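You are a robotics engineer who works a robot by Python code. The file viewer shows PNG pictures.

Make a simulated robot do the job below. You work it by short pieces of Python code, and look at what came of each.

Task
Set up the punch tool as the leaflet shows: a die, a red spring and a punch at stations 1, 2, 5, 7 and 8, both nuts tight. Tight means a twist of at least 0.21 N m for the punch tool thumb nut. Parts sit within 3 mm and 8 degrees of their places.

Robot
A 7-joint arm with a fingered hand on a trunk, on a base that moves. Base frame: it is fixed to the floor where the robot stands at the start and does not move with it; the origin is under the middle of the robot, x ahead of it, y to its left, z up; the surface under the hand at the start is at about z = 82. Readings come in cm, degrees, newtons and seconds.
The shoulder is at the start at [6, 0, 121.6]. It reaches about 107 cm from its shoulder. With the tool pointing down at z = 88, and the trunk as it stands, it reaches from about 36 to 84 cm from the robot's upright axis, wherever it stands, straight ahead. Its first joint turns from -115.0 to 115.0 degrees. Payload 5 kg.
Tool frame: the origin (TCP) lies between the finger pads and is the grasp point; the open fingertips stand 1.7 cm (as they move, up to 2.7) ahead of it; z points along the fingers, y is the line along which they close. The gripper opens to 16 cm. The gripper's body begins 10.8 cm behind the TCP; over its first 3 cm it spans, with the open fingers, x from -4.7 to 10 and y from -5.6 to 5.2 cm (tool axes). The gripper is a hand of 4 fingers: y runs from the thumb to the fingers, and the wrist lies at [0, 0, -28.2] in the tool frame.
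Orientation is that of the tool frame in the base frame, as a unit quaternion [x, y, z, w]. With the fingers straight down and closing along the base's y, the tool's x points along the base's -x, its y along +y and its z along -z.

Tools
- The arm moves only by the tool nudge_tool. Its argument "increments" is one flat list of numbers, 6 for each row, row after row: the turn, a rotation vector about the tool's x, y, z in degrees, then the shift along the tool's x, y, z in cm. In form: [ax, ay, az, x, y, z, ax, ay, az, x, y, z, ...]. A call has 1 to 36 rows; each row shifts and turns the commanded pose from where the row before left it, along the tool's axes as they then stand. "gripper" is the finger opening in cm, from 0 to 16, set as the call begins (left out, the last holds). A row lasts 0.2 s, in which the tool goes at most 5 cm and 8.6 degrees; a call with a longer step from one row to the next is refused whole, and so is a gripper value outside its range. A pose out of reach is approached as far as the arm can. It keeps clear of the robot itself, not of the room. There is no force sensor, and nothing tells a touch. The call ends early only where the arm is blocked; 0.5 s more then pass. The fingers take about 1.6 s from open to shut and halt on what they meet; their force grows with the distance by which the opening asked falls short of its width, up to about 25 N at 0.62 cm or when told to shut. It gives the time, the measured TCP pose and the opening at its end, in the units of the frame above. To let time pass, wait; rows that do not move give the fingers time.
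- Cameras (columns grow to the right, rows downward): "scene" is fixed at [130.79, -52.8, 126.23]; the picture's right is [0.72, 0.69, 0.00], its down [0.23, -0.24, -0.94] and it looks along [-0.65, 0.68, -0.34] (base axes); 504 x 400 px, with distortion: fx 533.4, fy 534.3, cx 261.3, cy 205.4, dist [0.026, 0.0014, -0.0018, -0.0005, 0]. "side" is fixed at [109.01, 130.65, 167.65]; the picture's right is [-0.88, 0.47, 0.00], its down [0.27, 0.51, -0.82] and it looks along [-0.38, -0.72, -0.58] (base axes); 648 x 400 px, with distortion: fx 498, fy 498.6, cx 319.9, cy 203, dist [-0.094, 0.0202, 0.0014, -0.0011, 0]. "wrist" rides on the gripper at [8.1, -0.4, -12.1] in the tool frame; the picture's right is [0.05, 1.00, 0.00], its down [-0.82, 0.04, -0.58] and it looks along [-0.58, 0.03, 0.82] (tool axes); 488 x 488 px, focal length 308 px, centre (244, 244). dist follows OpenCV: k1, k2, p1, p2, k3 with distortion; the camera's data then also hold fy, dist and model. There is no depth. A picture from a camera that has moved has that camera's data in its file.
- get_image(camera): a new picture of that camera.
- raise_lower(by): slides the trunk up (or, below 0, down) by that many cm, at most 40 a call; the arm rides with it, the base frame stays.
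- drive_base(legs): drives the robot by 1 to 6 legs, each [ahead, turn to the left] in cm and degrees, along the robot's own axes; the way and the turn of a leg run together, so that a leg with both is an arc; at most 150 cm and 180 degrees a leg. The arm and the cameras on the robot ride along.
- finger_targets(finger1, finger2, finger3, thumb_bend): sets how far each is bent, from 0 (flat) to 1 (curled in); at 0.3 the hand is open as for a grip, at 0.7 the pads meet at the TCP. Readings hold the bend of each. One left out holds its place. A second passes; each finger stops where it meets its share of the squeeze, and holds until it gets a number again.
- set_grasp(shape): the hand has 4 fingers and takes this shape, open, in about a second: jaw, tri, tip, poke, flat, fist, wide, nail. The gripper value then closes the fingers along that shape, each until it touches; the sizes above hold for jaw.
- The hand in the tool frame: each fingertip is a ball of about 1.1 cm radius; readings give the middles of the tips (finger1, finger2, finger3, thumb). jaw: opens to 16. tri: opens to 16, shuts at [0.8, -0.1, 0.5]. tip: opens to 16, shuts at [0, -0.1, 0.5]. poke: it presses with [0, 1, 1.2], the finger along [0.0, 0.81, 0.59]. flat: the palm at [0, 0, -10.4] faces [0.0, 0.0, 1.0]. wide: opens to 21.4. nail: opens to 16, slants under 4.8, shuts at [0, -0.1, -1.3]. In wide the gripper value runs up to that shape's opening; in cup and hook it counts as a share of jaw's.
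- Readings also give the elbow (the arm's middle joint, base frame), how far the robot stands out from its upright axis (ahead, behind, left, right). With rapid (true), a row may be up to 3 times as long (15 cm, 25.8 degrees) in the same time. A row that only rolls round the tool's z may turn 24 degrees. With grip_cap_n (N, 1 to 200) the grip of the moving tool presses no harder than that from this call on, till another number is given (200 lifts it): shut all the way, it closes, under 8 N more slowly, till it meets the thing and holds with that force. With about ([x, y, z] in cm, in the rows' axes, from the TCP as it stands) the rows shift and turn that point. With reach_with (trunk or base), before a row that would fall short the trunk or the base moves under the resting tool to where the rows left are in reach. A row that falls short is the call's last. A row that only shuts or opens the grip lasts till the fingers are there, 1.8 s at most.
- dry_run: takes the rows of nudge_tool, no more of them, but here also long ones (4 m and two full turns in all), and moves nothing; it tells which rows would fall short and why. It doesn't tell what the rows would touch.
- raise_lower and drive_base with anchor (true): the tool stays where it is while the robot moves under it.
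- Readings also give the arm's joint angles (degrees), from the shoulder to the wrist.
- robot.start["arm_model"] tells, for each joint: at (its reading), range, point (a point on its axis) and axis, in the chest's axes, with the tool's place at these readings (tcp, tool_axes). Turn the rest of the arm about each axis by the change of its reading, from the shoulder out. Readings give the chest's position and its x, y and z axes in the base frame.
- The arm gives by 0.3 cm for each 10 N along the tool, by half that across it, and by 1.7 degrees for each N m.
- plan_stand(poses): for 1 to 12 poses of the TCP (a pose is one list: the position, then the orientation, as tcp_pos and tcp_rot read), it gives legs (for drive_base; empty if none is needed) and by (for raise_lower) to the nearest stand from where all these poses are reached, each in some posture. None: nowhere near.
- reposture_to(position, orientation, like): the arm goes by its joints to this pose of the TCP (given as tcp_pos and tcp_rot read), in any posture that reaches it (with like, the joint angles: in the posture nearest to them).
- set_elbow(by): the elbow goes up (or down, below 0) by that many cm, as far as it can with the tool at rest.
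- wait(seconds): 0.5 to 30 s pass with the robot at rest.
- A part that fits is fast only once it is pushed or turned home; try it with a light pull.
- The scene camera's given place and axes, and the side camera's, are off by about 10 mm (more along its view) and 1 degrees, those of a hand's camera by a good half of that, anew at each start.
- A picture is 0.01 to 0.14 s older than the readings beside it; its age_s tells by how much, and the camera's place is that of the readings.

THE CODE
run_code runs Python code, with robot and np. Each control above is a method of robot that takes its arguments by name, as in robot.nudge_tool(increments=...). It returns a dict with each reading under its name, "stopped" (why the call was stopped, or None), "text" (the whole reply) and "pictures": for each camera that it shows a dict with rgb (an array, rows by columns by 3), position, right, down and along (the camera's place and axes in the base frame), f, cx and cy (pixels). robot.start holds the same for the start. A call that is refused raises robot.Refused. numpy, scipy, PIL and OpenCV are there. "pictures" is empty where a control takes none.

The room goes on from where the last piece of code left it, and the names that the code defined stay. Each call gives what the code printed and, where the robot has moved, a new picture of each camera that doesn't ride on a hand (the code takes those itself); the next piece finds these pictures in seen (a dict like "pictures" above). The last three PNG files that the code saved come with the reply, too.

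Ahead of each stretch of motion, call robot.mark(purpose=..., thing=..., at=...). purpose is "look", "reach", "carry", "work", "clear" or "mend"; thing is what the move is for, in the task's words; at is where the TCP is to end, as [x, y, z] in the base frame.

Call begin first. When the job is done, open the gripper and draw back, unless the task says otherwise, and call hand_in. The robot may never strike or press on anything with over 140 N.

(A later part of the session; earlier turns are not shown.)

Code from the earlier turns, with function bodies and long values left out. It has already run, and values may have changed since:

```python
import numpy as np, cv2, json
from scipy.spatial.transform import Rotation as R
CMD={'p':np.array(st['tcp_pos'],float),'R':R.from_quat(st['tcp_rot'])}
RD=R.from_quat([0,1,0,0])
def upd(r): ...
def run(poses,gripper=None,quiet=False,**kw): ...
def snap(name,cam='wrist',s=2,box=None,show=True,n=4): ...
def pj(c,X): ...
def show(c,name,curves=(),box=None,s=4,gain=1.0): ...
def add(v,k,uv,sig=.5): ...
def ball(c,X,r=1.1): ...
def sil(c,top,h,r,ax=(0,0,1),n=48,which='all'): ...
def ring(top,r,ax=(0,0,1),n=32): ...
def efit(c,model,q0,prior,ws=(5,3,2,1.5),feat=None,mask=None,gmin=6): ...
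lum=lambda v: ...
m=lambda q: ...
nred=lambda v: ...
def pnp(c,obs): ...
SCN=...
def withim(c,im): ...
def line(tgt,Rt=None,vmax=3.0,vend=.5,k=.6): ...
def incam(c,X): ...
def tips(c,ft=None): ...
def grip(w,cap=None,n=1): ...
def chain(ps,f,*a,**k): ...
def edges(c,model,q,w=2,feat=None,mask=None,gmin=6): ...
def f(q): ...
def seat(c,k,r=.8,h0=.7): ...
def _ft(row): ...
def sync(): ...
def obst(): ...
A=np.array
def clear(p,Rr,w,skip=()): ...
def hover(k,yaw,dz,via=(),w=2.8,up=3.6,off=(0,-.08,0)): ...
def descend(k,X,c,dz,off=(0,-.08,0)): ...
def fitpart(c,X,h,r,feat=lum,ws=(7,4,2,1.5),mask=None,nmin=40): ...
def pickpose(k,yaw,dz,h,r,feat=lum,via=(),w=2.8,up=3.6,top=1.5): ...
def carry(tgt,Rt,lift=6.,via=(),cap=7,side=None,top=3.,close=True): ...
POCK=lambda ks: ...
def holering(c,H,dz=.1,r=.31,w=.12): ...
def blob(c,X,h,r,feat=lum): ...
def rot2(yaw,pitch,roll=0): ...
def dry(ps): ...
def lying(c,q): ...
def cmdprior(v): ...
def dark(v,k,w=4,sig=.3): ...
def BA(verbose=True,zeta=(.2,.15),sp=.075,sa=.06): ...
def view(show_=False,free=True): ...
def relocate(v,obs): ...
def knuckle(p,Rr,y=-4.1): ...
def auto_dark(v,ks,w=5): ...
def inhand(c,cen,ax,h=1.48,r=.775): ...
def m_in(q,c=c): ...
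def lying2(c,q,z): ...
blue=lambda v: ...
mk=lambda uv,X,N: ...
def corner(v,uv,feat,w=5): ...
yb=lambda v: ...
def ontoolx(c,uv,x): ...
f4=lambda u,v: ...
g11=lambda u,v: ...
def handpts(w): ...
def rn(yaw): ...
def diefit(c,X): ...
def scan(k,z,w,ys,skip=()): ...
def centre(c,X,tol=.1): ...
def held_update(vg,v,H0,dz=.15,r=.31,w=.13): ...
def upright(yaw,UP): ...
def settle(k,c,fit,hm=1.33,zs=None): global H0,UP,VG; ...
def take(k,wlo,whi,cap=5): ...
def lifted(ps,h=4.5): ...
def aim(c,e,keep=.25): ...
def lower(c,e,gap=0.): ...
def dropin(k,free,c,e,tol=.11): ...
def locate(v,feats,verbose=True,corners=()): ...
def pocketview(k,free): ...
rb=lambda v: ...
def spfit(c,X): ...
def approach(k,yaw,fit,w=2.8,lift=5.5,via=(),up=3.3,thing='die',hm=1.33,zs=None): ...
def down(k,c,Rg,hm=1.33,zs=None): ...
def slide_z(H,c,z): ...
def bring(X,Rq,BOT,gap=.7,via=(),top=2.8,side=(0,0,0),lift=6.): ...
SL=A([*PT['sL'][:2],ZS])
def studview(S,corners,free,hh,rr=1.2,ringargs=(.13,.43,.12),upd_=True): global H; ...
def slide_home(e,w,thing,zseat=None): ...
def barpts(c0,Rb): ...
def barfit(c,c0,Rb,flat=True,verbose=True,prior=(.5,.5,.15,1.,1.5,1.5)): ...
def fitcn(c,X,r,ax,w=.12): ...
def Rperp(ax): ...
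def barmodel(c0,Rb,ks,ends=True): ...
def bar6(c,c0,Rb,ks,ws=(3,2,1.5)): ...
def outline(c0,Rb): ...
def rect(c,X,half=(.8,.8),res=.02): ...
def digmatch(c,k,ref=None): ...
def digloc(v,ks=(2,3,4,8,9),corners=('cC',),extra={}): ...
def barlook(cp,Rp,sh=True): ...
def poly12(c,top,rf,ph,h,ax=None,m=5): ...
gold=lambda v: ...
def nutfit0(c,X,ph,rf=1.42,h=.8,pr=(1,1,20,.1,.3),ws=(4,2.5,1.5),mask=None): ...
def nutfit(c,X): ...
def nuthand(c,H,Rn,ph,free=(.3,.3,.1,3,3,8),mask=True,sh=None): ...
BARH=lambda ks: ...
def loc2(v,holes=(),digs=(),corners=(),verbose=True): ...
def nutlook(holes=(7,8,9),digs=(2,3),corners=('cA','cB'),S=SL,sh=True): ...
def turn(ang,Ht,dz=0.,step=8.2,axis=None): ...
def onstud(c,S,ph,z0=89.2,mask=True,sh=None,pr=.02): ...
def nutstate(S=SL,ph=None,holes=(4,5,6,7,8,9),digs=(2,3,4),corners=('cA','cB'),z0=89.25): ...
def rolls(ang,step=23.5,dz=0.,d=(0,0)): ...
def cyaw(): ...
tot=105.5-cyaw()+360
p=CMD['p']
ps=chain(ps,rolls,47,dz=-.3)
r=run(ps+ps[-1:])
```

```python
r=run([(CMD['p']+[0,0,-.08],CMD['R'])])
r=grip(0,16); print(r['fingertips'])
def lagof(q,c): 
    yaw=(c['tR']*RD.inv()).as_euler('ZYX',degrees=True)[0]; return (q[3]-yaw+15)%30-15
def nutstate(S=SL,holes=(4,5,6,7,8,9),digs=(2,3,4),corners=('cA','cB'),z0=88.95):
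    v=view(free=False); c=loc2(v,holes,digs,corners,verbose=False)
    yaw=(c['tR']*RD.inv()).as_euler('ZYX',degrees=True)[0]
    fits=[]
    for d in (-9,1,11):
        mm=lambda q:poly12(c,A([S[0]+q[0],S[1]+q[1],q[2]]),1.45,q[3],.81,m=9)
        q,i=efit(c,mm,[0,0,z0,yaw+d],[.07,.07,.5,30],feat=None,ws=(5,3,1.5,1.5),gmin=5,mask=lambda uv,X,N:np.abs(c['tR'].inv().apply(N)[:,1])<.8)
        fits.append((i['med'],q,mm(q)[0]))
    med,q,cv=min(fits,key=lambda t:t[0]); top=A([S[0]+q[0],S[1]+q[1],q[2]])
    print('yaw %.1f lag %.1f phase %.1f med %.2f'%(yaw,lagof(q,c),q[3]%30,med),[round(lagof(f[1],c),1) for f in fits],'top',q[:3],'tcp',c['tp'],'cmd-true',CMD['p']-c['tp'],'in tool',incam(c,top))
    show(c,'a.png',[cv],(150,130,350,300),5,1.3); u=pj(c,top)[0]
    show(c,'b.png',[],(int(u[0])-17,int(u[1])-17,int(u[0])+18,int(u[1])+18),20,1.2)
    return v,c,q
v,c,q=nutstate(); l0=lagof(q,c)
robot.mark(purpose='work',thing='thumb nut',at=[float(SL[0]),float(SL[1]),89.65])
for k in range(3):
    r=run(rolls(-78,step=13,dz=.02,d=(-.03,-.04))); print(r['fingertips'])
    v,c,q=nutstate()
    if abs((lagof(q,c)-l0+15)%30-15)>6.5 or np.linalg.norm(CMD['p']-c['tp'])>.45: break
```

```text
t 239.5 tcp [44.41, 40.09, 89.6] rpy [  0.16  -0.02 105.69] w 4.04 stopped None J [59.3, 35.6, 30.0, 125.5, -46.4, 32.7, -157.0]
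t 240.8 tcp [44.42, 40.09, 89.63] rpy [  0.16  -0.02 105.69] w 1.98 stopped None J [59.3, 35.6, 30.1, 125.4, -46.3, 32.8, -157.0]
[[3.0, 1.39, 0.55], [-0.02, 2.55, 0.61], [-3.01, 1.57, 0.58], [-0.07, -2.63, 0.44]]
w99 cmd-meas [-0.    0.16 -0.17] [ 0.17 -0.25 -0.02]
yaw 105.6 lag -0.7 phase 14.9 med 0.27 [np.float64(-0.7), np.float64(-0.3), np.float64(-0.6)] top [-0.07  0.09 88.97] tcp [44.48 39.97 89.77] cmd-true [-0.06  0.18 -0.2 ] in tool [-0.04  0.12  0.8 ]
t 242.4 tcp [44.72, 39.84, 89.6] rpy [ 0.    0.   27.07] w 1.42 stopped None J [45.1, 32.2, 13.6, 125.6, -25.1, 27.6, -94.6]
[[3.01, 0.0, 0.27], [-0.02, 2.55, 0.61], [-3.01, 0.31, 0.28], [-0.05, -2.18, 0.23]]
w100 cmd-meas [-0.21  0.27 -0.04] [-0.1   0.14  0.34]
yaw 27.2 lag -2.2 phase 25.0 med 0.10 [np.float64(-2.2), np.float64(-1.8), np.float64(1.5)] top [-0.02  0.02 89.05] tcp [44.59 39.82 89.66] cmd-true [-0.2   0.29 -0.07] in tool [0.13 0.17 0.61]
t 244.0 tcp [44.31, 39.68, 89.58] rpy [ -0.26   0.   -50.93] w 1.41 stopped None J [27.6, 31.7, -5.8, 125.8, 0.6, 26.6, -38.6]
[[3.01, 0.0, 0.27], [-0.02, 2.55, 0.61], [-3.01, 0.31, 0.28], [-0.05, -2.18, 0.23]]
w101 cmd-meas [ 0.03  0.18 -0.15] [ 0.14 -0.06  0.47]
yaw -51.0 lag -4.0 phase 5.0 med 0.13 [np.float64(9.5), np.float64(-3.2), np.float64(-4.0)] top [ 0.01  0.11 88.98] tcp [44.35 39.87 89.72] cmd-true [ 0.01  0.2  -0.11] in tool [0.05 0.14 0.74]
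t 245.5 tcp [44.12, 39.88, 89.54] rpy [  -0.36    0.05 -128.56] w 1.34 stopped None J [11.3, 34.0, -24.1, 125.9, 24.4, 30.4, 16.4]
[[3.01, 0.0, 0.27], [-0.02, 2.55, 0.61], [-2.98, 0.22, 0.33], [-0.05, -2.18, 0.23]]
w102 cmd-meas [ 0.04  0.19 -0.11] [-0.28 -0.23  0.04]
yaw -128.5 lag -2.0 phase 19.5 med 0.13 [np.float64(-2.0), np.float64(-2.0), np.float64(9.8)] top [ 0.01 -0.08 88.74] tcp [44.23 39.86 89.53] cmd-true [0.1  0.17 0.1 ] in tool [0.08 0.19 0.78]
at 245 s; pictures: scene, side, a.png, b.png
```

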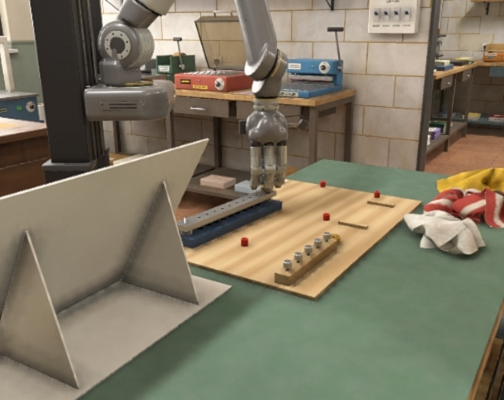

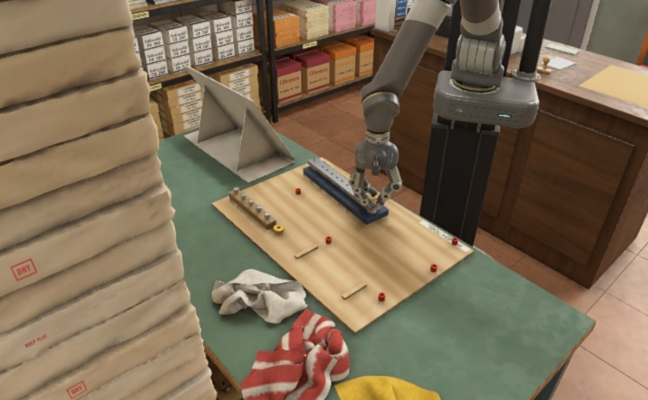

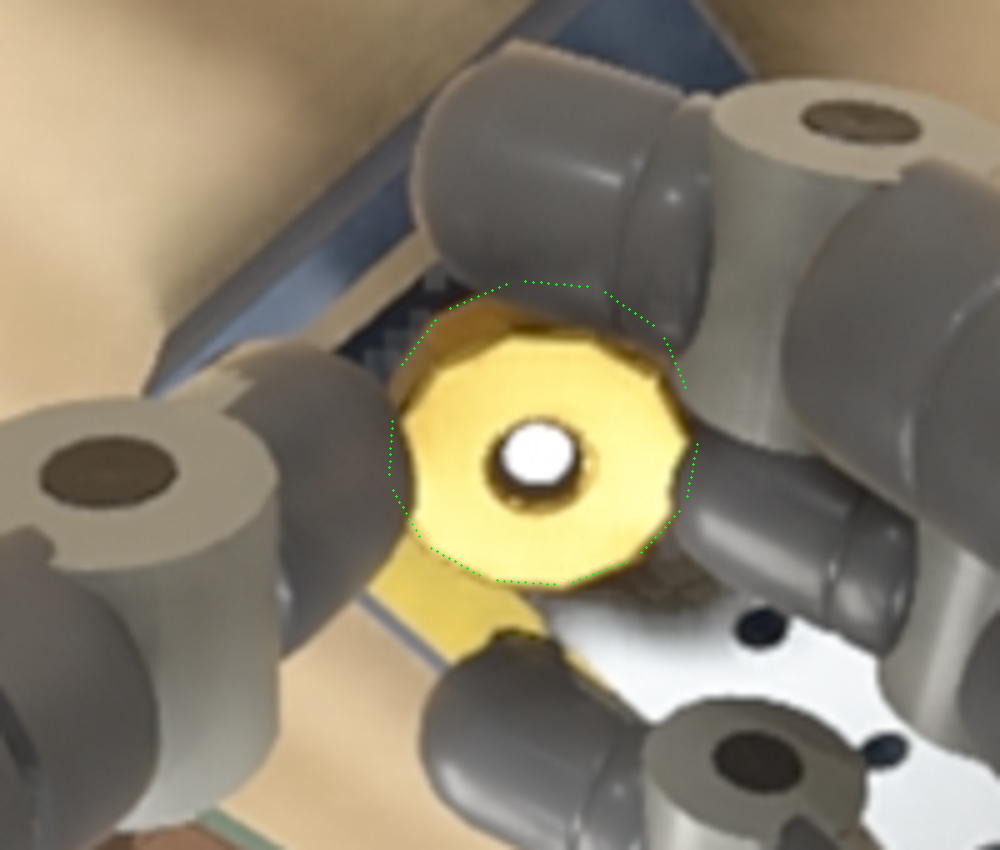

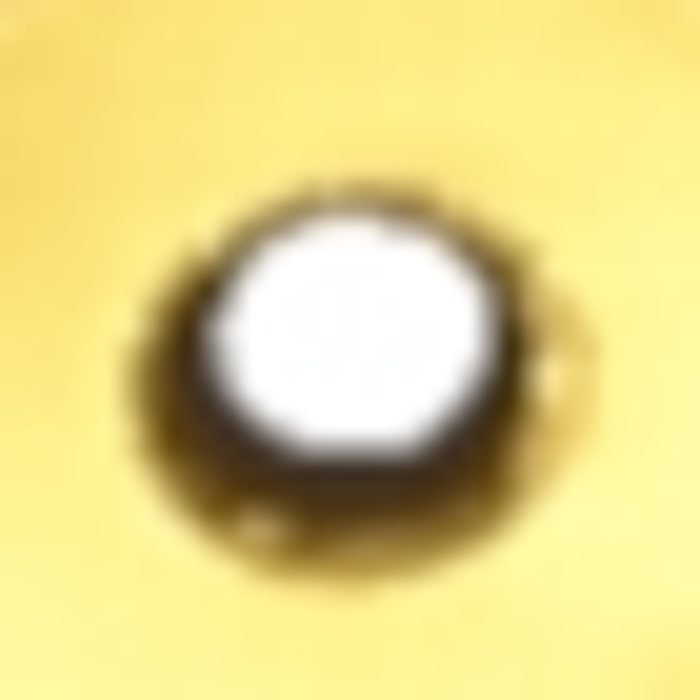

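```python
def rewind(S,yaw_to,xy,z,w=4.0,turns=0):
    robot.mark(purpose='reach',thing='thumb nut',at=[float(S[0]),float(S[1]),float(z)])
    r=grip(w); assert r['fingertips'][1][1]>2.8 and r['fingertips'][3][1]<-3.0
    tot=(yaw_to-cyaw())%360+360*turns; p=CMD['p']
    ps=rolls(47,dz=89.85-p[2]); ps=chain(ps,rolls,tot-94,dz=0,d=(xy[0]-p[0],xy[1]-p[1])); ps=chain(ps,rolls,47,dz=z-89.85)
    return run(ps+ps[-1:])
def screw(S,ang,n,d,dz=0.,st=13,**kw):
    v,c,q=nutstate(S,**kw); l0=lagof(q,c)
    robot.mark(purpose='work',thing='thumb nut',at=[float(S[0]),float(S[1]),float(CMD['p'][2])])
    for k in range(n):
        r=run(rolls(ang,step=st,dz=dz,d=d)); print(r['fingertips'])
        v,c,q=nutstate(S,**kw)
        if abs((lagof(q,c)-l0+15)%30-15)>6.5 or np.linalg.norm(CMD['p']-c['tp'])>.45: break
    return v,c,q
rewind(SL,109.5,(44.38,40.14),89.57)
v,c,q=nutstate(); X=incam(c,[SL[0]+q[0],SL[1]+q[1],q[2]]); assert abs(X[0])<.22 and X[2]<1.0
r=grip(0,16); print(r['fingertips'])
v,c,q=screw(SL,-79,3,(-.02,-.04),dz=.015)
```

```text
t 246.9 tcp [44.26, 39.91, 89.72] rpy [  -0.21    0.1  -128.66] w 4.04 stopped None J [11.2, 33.9, -24.2, 125.9, 24.4, 30.2, 16.3]
t 249.8 tcp [44.3, 40.0, 89.46] rpy [ -0.07   0.09 109.79] w 4.0 stopped None J [59.5, 35.6, 30.1, 125.8, -46.9, 32.2, -160.5]
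w103 cmd-meas [ 0.02  0.2  -0.05] [-0.03  0.03 -0.23]
yaw 109.7 lag 1.6 phase 21.4 med 0.25 [np.float64(1.6), np.float64(1.7), np.float64(1.6)] top [-0.03  0.1  88.96] tcp [44.42 39.86 89.7 ] cmd-true [-0.04  0.28 -0.13] in tool [-0.14 -0.02  0.74]
t 251.1 tcp [44.28, 40.04, 89.44] rpy [ -0.09  -0.07 109.54] w 1.76 stopped None J [59.4, 35.6, 30.0, 125.8, -46.8, 32.2, -160.3]
[[2.95, 1.17, 0.71], [-0.01, 2.37, 0.69], [-2.98, 1.05, 0.71], [-0.08, -2.63, 0.35]]
w104 cmd-meas [ 0.04  0.16 -0.04] [-0.02  0.02 -0.03]
yaw 109.5 lag -0.0 phase 19.5 med 0.27 [np.float64(0.0), np.float64(-0.0), np.float64(-0.3)] top [-0.04  0.05 89.04] tcp [44.4  39.9  89.69] cmd-true [-0.02  0.24 -0.12] in tool [-0.05  0.01  0.65]
t 253.0 tcp [44.49, 39.89, 89.63] rpy [-0.03 -0.11 30.74] w 1.27 stopped None J [45.1, 32.3, 13.7, 125.7, -25.2, 27.5, -97.9]
[[2.97, 0.18, 0.22], [-0.01, 2.37, 0.69], [-2.95, 0.1, 0.33], [0.07, -2.19, 0.38]]
w105 cmd-meas [-0.12  0.29 -0.  ] [-0.08  0.01 -0.19]
yaw 30.7 lag 2.1 phase 2.8 med 0.15 [np.float64(1.5), np.float64(0.2), np.float64(2.1)] top [ 0.11  0.05 88.82] tcp [44.52 39.83 89.59] cmd-true [-0.16  0.27 -0.  ] in tool [-0.07  0.09  0.76]
t 254.8 tcp [44.23, 39.92, 89.84] rpy [ -0.14   0.31 -48.52] w 1.22 stopped None J [28.9, 31.3, -4.4, 125.8, -0.9, 26.9, -40.0]
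[[3.03, 0.07, 0.36], [-0.01, 2.37, 0.69], [-2.95, 0.1, 0.33], [0.03, -2.16, 0.25]]
w106 cmd-meas [ 0.02  0.16 -0.15] [-0.16 -0.28 -0.08]
yaw -48.4 lag 9.2 phase 20.8 med 0.22 [np.float64(9.2), np.float64(13.4), np.float64(9.4)] top [-0.02  0.1  88.99] tcp [44.33 39.9  89.83] cmd-true [ 0.01  0.16 -0.23] in tool [0.02 0.12 0.84]
at 255 s; pictures: scene, side, a.png, b.png
```

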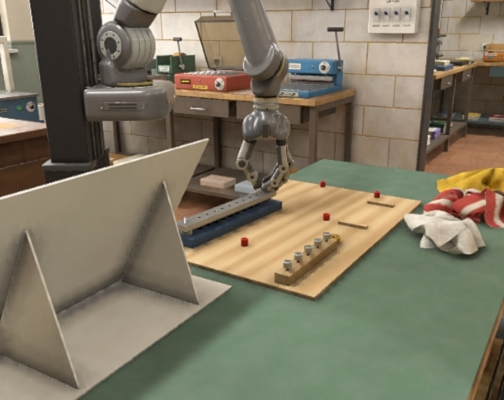

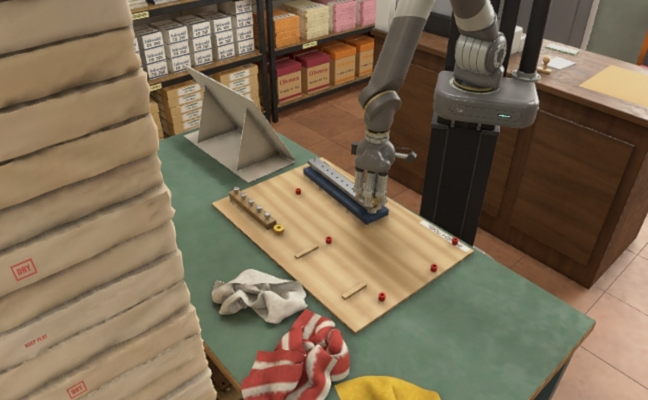

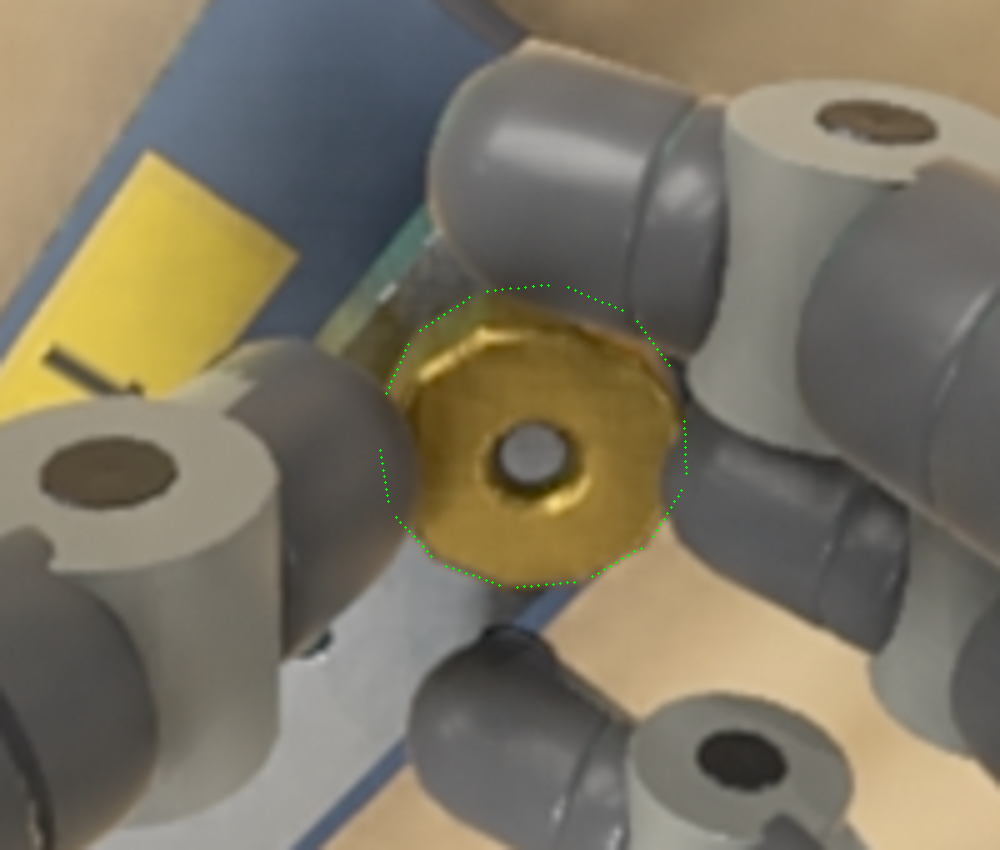

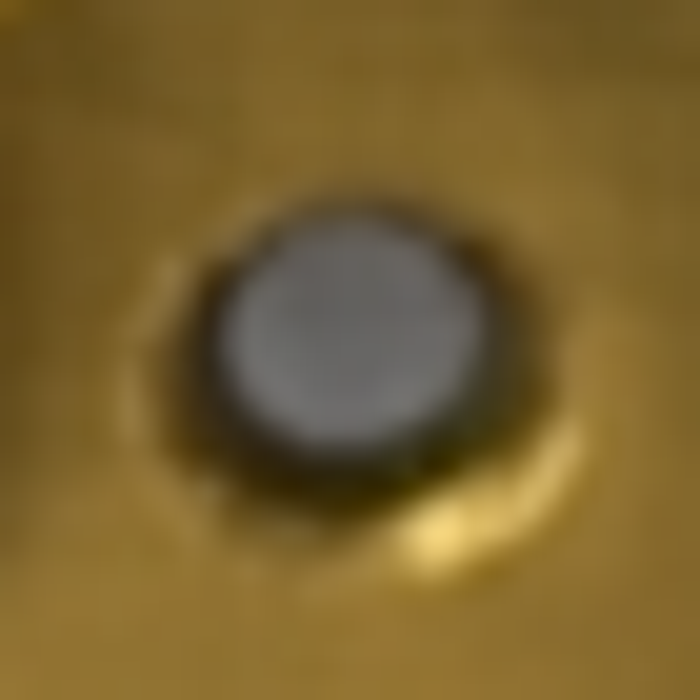

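```python
robot.mark(purpose='reach',thing='thumb nut',at=[float(SL[0]),float(SL[1]),87.6])
r=run([(CMD['p']+[0,0,.35],CMD['R'])],gripper=4.0)
r=upd(robot.set_grasp(shape='nail')); print(r['fingertips'])
Rg=rn(-39.2); HN=A([0,-.25,-1.3]); tgt=A([SL[0],SL[1]+.03,88.95])-Rg.apply(HN)+[0,.14,-.05]; p=CMD['p']; R0=CMD['R']; rv=(R0.inv()*Rg).as_rotvec()
ps=[(A([*(p+(tgt-p)*min(1,a*1.5))[:2],p[2]+(tgt[2]+.5-p[2])*b]),R0*R.from_rotvec(rv*min(1,a*1.5))) for a,b in zip(np.linspace(1/8,1,8),(0,0,.05,.15,.3,.5,.8,1))]
r=run(ps,gripper=4.0); print(r['fingertips'],tgt)
v,c,q=nutstate(z0=88.9)
```

```text
t 255.5 tcp [44.32, 39.91, 89.87] rpy [  0.01   0.26 -48.31] w 1.67 stopped None J [28.8, 31.1, -4.3, 125.8, -0.9, 27.1, -40.0]
[[2.99, 11.72, -0.8], [0.05, 8.82, 0.75], [-2.95, 11.56, -0.84], [0.02, -8.79, 0.56]]
t 258.6 tcp [44.65, 40.07, 88.17] rpy [  2.57  -0.05 -39.26] w 5.0 stopped None J [34.0, 33.2, 0.3, 126.7, -0.9, 21.2, -47.4]
[[3.05, 12.22, -1.21], [0.04, 3.1, -1.16], [-2.92, 12.32, -1.34], [-0.07, -3.9, -0.92]] [44.61 40.3  87.61]
w107 cmd-meas [-0.05  0.29  0.01] [-0.04 -0.04  0.17]
yaw -39.4 lag -1.1 phase 19.5 med 0.11 [np.float64(-1.2), np.float64(-1.2), np.float64(-1.1)] top [ 0.02  0.02 88.91] tcp [44.72 40.   88.08] cmd-true [-0.11  0.3   0.03] in tool [ 0.17 -0.21 -0.83]
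at 259 s; pictures: scene, side, a.png, b.png
```

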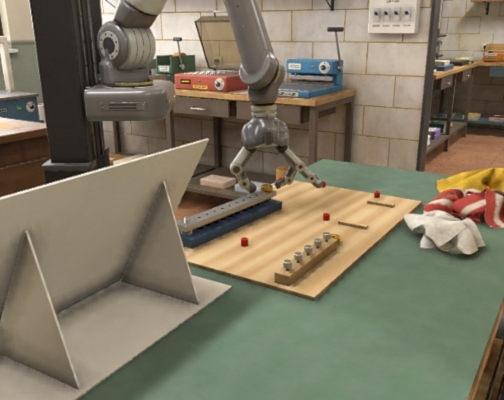

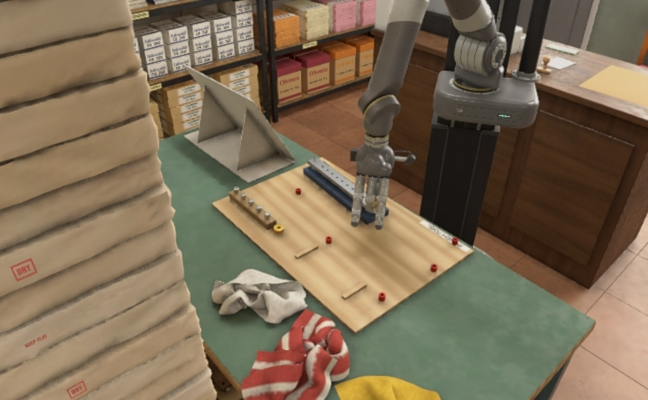

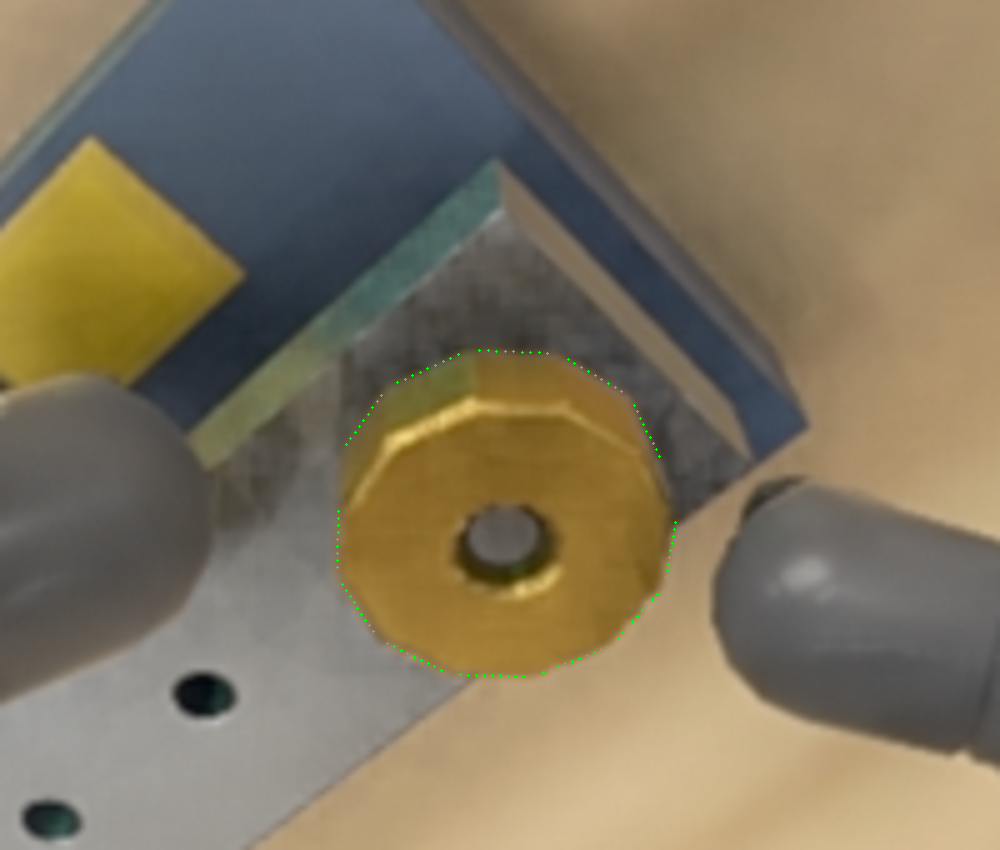

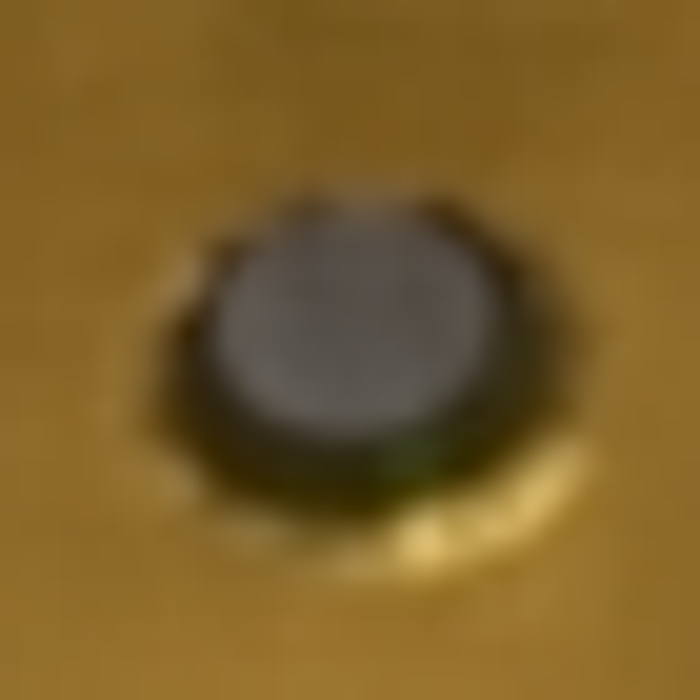

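```python
r=robot.get_image(camera='wrist'); print({k:r[k] for k in r if k not in('pictures','text')})
sc=snap('sc107','scene',show=False,n=6)
show(withim(SCN,sc),'a.png',[],(225,165,305,215),12,1.3)
show(c,'b.png',tips(c),None,2,1.3)
```

```text
{'stopped': None, 'taken': ''}
at 259 s; pictures: a.png, b.png
```

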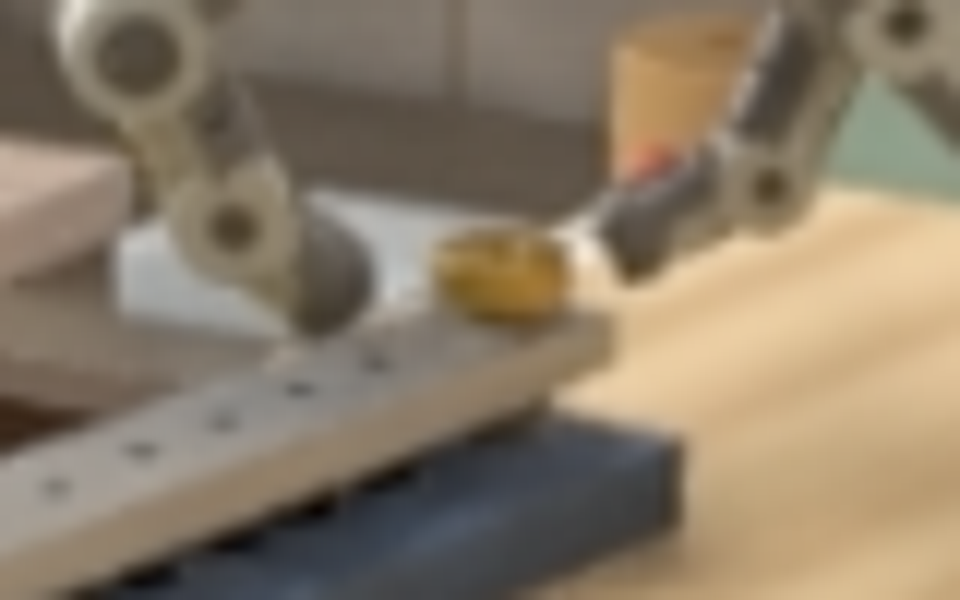

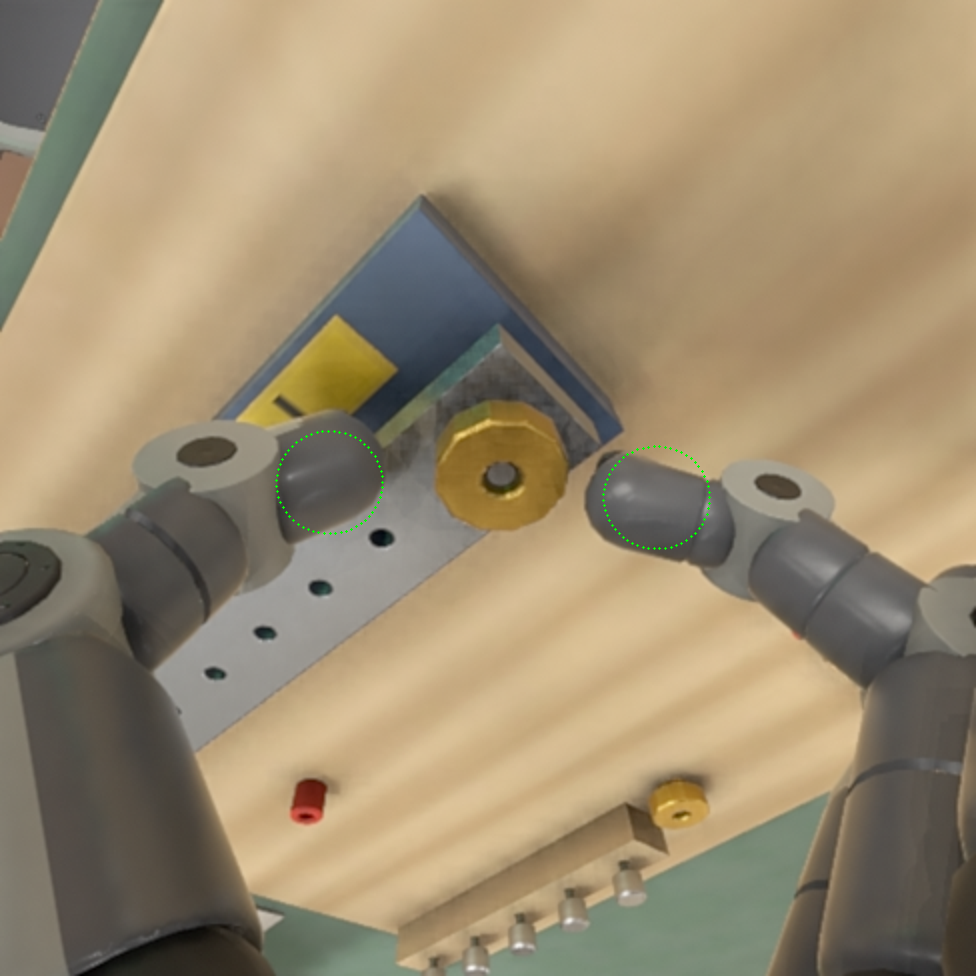

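```python
robot.mark(purpose='mend',thing='thumb nut',at=[float(SL[0]),float(SL[1]),87.7])
p=CMD['p']+CMD['R'].apply([.17,.03,0])*[1,1,0]
r=run([(p+[0,0,z],CMD['R']) for z in (.5,.7,.7,.7)],gripper=3.9); print(r['fingertips'])
assert r['fingertips'][3][1]>-3.5 and r['fingertips'][3][2]<-1.25
robot.mark(purpose='reach',thing='thumb nut',at=[float(SL[0]),float(SL[1]),87.7])
r=run([(p+[0,0,z],CMD['R']) for z in (.2,-.2,-.42)]); print(r['fingertips'])
v,c,q=nutstate(z0=88.9)
```

```text
t 259.9 tcp [44.62, 40.19, 88.7] rpy [  2.57  -0.06 -39.15] w 3.9 stopped None J [33.8, 32.2, 0.2, 126.9, -1.2, 21.9, -47.4]
[[2.94, 12.45, -1.53], [0.0, 3.06, -1.21], [-3.01, 12.49, -1.47], [0.01, -3.19, -1.38]]
t 260.9 tcp [44.63, 40.23, 87.65] rpy [  2.57  -0.05 -39.26] w 3.92 stopped None J [33.6, 33.9, 0.3, 126.5, -0.8, 20.5, -46.9]
[[2.94, 12.45, -1.53], [0.0, 3.06, -1.21], [-3.01, 12.49, -1.47], [0.01, -3.19, -1.38]]
w108 cmd-meas [-0.17  0.12  0.04] [0.03 0.03 0.18]
yaw -39.3 lag -2.1 phase 18.5 med 0.10 [np.float64(-2.1), np.float64(-2.1), np.float64(-2.1)] top [-0.03  0.06 88.97] tcp [44.74 40.32 87.59] cmd-true [-0.24  0.1   0.1 ] in tool [ 0.03 -0.45 -1.4 ]
at 261 s; pictures: scene, side, a.png, b.png
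```

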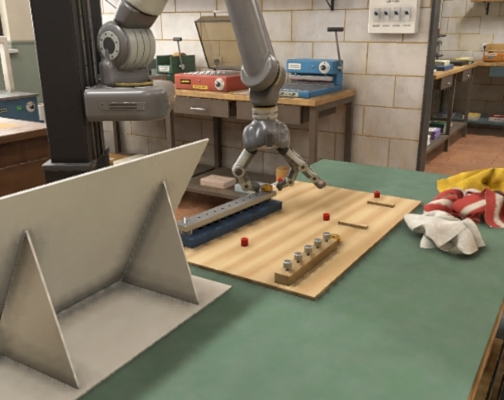

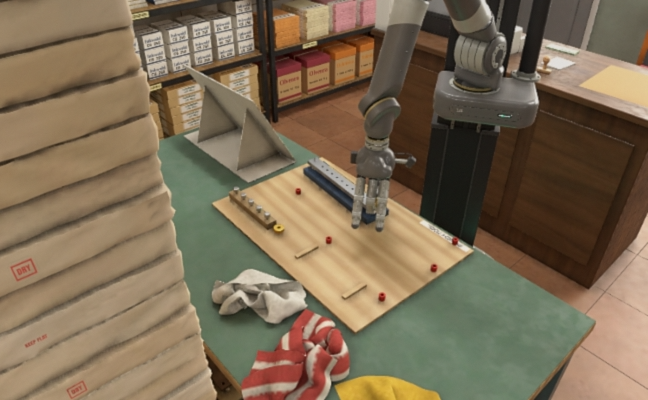

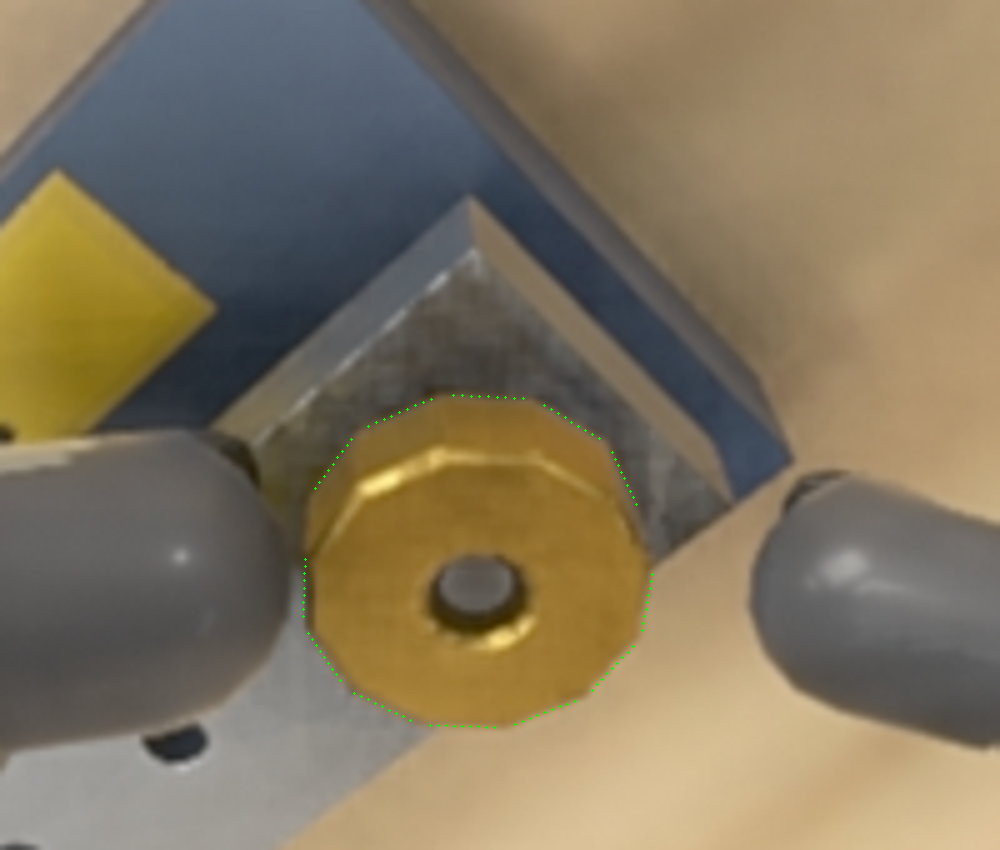

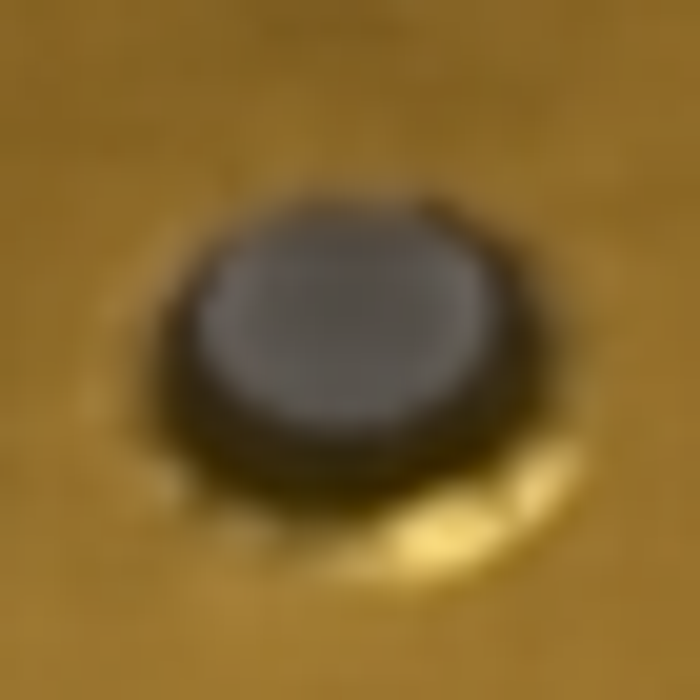

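```python
r=run([(CMD['p']+CMD['R'].apply([0,-.16,0])*[1,1,0],CMD['R'])])
r=grip(0,22); print(r['fingertips'],r['bend'])
v,c,q=nutstate(z0=88.9); Ht=incam(c,[SL[0]+q[0],SL[1]+q[1],q[2]])
robot.mark(purpose='work',thing='thumb nut',at=[float(SL[0]),float(SL[1]),87.65])
r=run(turn(-20,Ht,step=5)); print(r['fingertips'])
v,c,q=nutstate(z0=88.9)
```

```text
t 261.3 tcp [44.56, 40.26, 87.58] rpy [  2.57  -0.06 -39.15] w 3.92 stopped None J [33.8, 33.8, 0.4, 126.7, -0.7, 20.3, -47.0]
t 263.0 tcp [44.57, 40.27, 87.55] rpy [  2.57  -0.05 -39.26] w 2.19 stopped None J [33.8, 33.9, 0.4, 126.6, -0.7, 20.3, -47.0]
[[2.96, 10.83, -0.33], [0.03, 1.8, -1.19], [-2.97, 10.89, -0.32], [-0.01, -2.67, -1.46]] [0.15, 0.71, 0.15, 0.53]
w109 cmd-meas [-0.21  0.02  0.02] [-0.11 -0.02  0.21]
yaw -39.4 lag -1.7 phase 18.9 med 0.13 [np.float64(-1.7), np.float64(-1.8), np.float64(-1.5)] top [-0.08  0.16 89.07] tcp [44.61 40.31 87.67] cmd-true [-0.21 -0.01  0.03] in tool [ 0.04 -0.31 -1.41]
t 264.2 tcp [44.54, 40.16, 87.49] rpy [  2.47  -0.18 -58.83] w 2.17 stopped None J [28.8, 33.8, -4.7, 127.0, 6.4, 19.8, -33.2]
[[3.03, 9.85, 0.3], [-0.01, 2.02, -1.09], [-2.98, 9.89, 0.27], [-0.01, -2.67, -1.46]]
w110 cmd-meas [-0.25  0.12  0.03] [ 0.12  0.1  -0.5 ]
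yaw -58.7 lag 9.0 phase 10.3 med 0.09 [np.float64(9.0), np.float64(9.0), np.float64(9.0)] top [ 0.03 -0.01 88.89] tcp [44.77 40.01 87.48] cmd-true [-0.3   0.19  0.21] in tool [ 0.05 -0.28 -1.43]
at 264 s; pictures: scene, side, a.png, b.png
```

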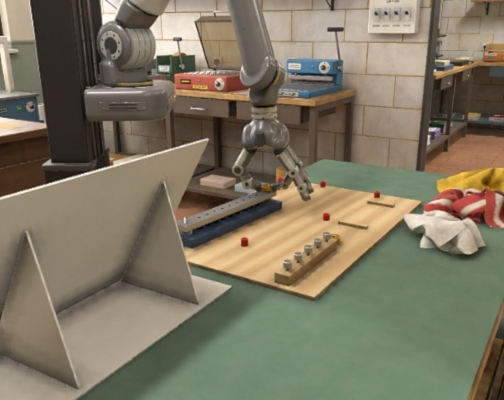

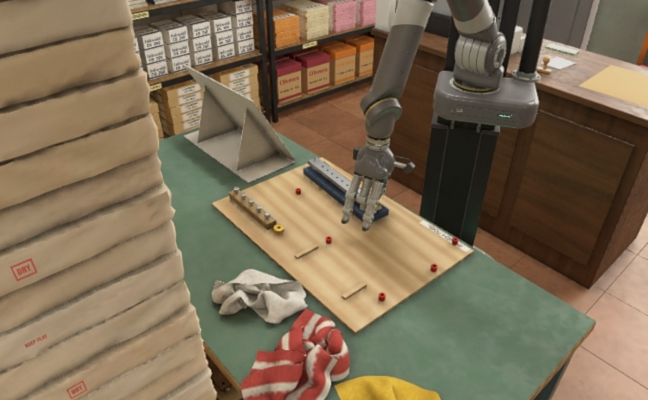

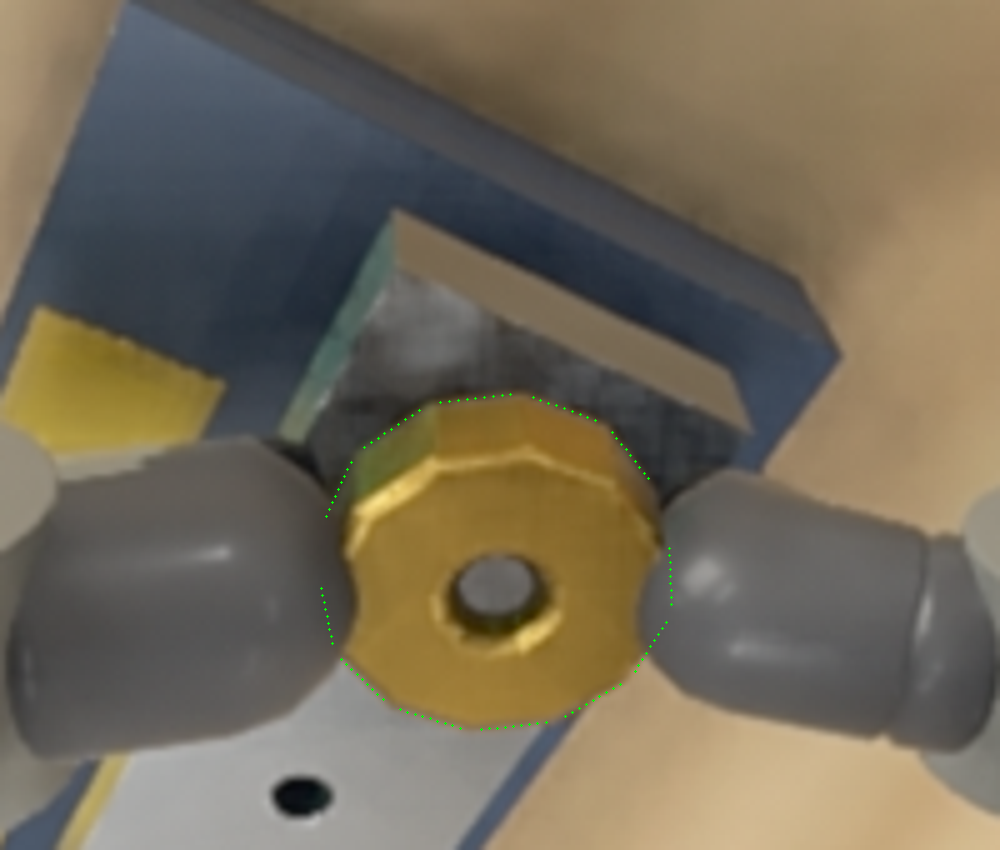

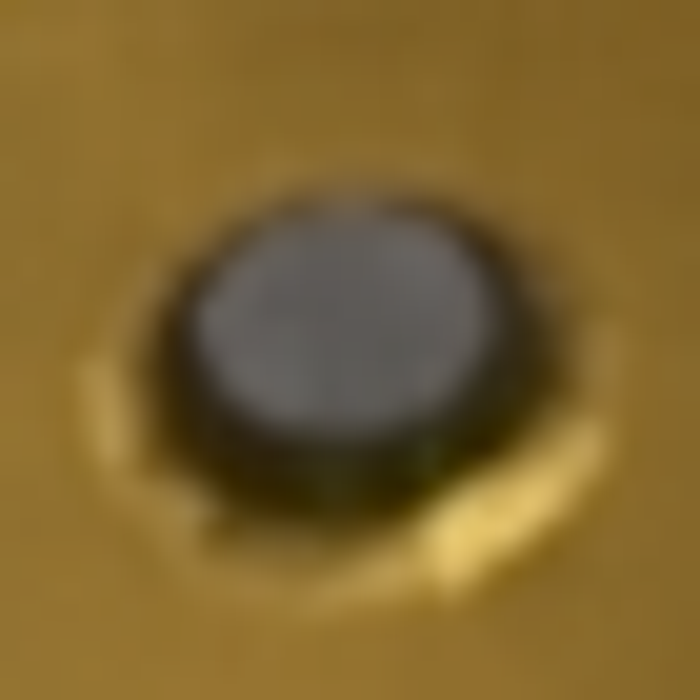

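```python
r=run(turn(-14,Ht,step=5)); print(r['fingertips'])
v,c,q=nutstate(z0=88.9)
```

```text
t 265.2 tcp [44.64, 40.31, 87.47] rpy [  2.45  -0.03 -73.24] w 2.16 stopped None J [24.6, 34.1, -8.7, 127.0, 11.5, 20.3, -22.8]
[[3.03, 9.85, 0.3], [-0.01, 2.02, -1.09], [-2.98, 9.89, 0.27], [-0.01, -2.67, -1.46]]
w111 cmd-meas [-0.23 -0.11  0.07] [ 0.   -0.03  0.03]
yaw -73.2 lag -13.7 phase 3.0 med 0.12 [np.float64(-13.7), np.float64(-4.0), np.float64(-13.8)] top [ 0.01 -0.02 88.92] tcp [44.71 40.12 87.5 ] cmd-true [-0.21 -0.    0.19] in tool [-0.15 -0.28 -1.43]
at 265 s; pictures: scene, side, a.png, b.png
```

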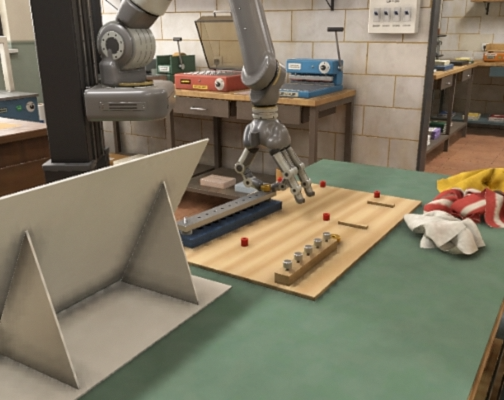

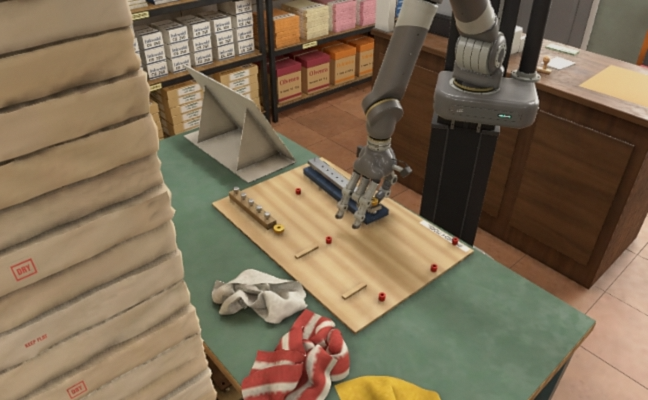

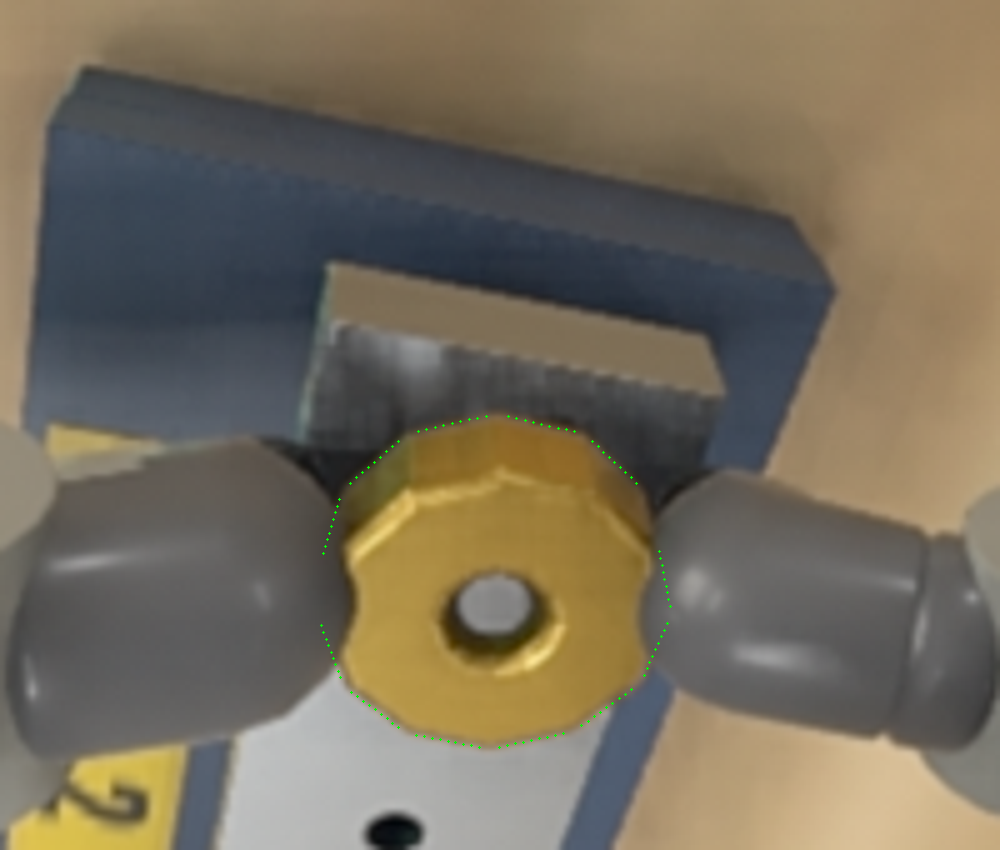

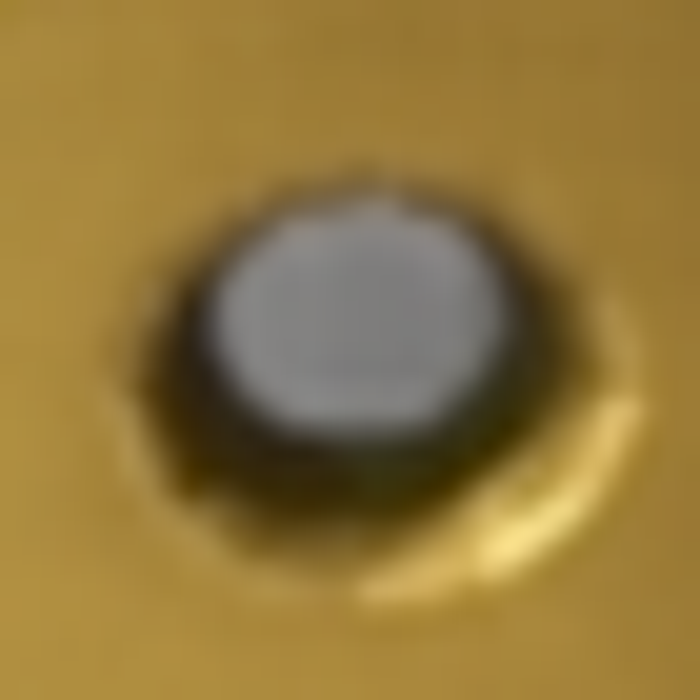

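```python
Ht=A([0,-.28,-1.43]); P0=CMD['p']+CMD['R'].apply(Ht); ax=P0+CMD['R'].apply([-.1,0,0])
r=run(turn(-15,Ht,step=5,axis=ax),grip_cap_n=25); print(r['fingertips'])
v,c,q=nutstate(z0=88.9)
r=run(turn(-12,Ht,step=4)); print(r['fingertips'])
v,c,q=nutstate(z0=88.9)
```

```text
t 266.2 tcp [44.69, 39.95, 87.56] rpy [  2.51  -0.12 -88.3 ] w 2.15 stopped None J [20.7, 34.5, -12.8, 127.0, 16.6, 20.6, -12.4]
[[3.03, 9.85, 0.3], [-0.01, 2.02, -1.09], [-3.05, 9.42, 0.41], [0.02, -2.55, -1.5]]
w112 cmd-meas [-0.17 -0.11  0.06] [ 0.01  0.13 -0.03]
yaw -88.1 lag 2.1 phase 3.9 med 0.01 [np.float64(2.1), np.float64(2.1), np.float64(2.0)] top [-0.    0.03 88.96] tcp [44.78 39.85 87.52] cmd-true [-0.23  0.08  0.17] in tool [ 0.09 -0.29 -1.46]
t 267.2 tcp [44.63, 39.58, 87.5] rpy [   2.36   -0.02 -100.71] w 2.13 stopped None J [17.7, 34.9, -16.4, 127.0, 20.5, 21.7, -4.0]
[[3.03, 9.85, 0.3], [-0.01, 1.95, -1.2], [-3.05, 9.42, 0.41], [0.02, -2.62, -1.4]]
w113 cmd-meas [-0.05  0.34  0.1 ] [ 0.1  -0.14  0.4 ]
yaw -100.5 lag 14.3 phase 3.8 med 0.12 [np.float64(14.3), np.float64(13.6), np.float64(14.2)] top [ 0.   -0.01 88.91] tcp [44.71 39.38 87.51] cmd-true [-0.17  0.48  0.18] in tool [ 0.43 -0.32 -1.42]
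at 267 s; pictures: scene, side, a.png, b.png
```

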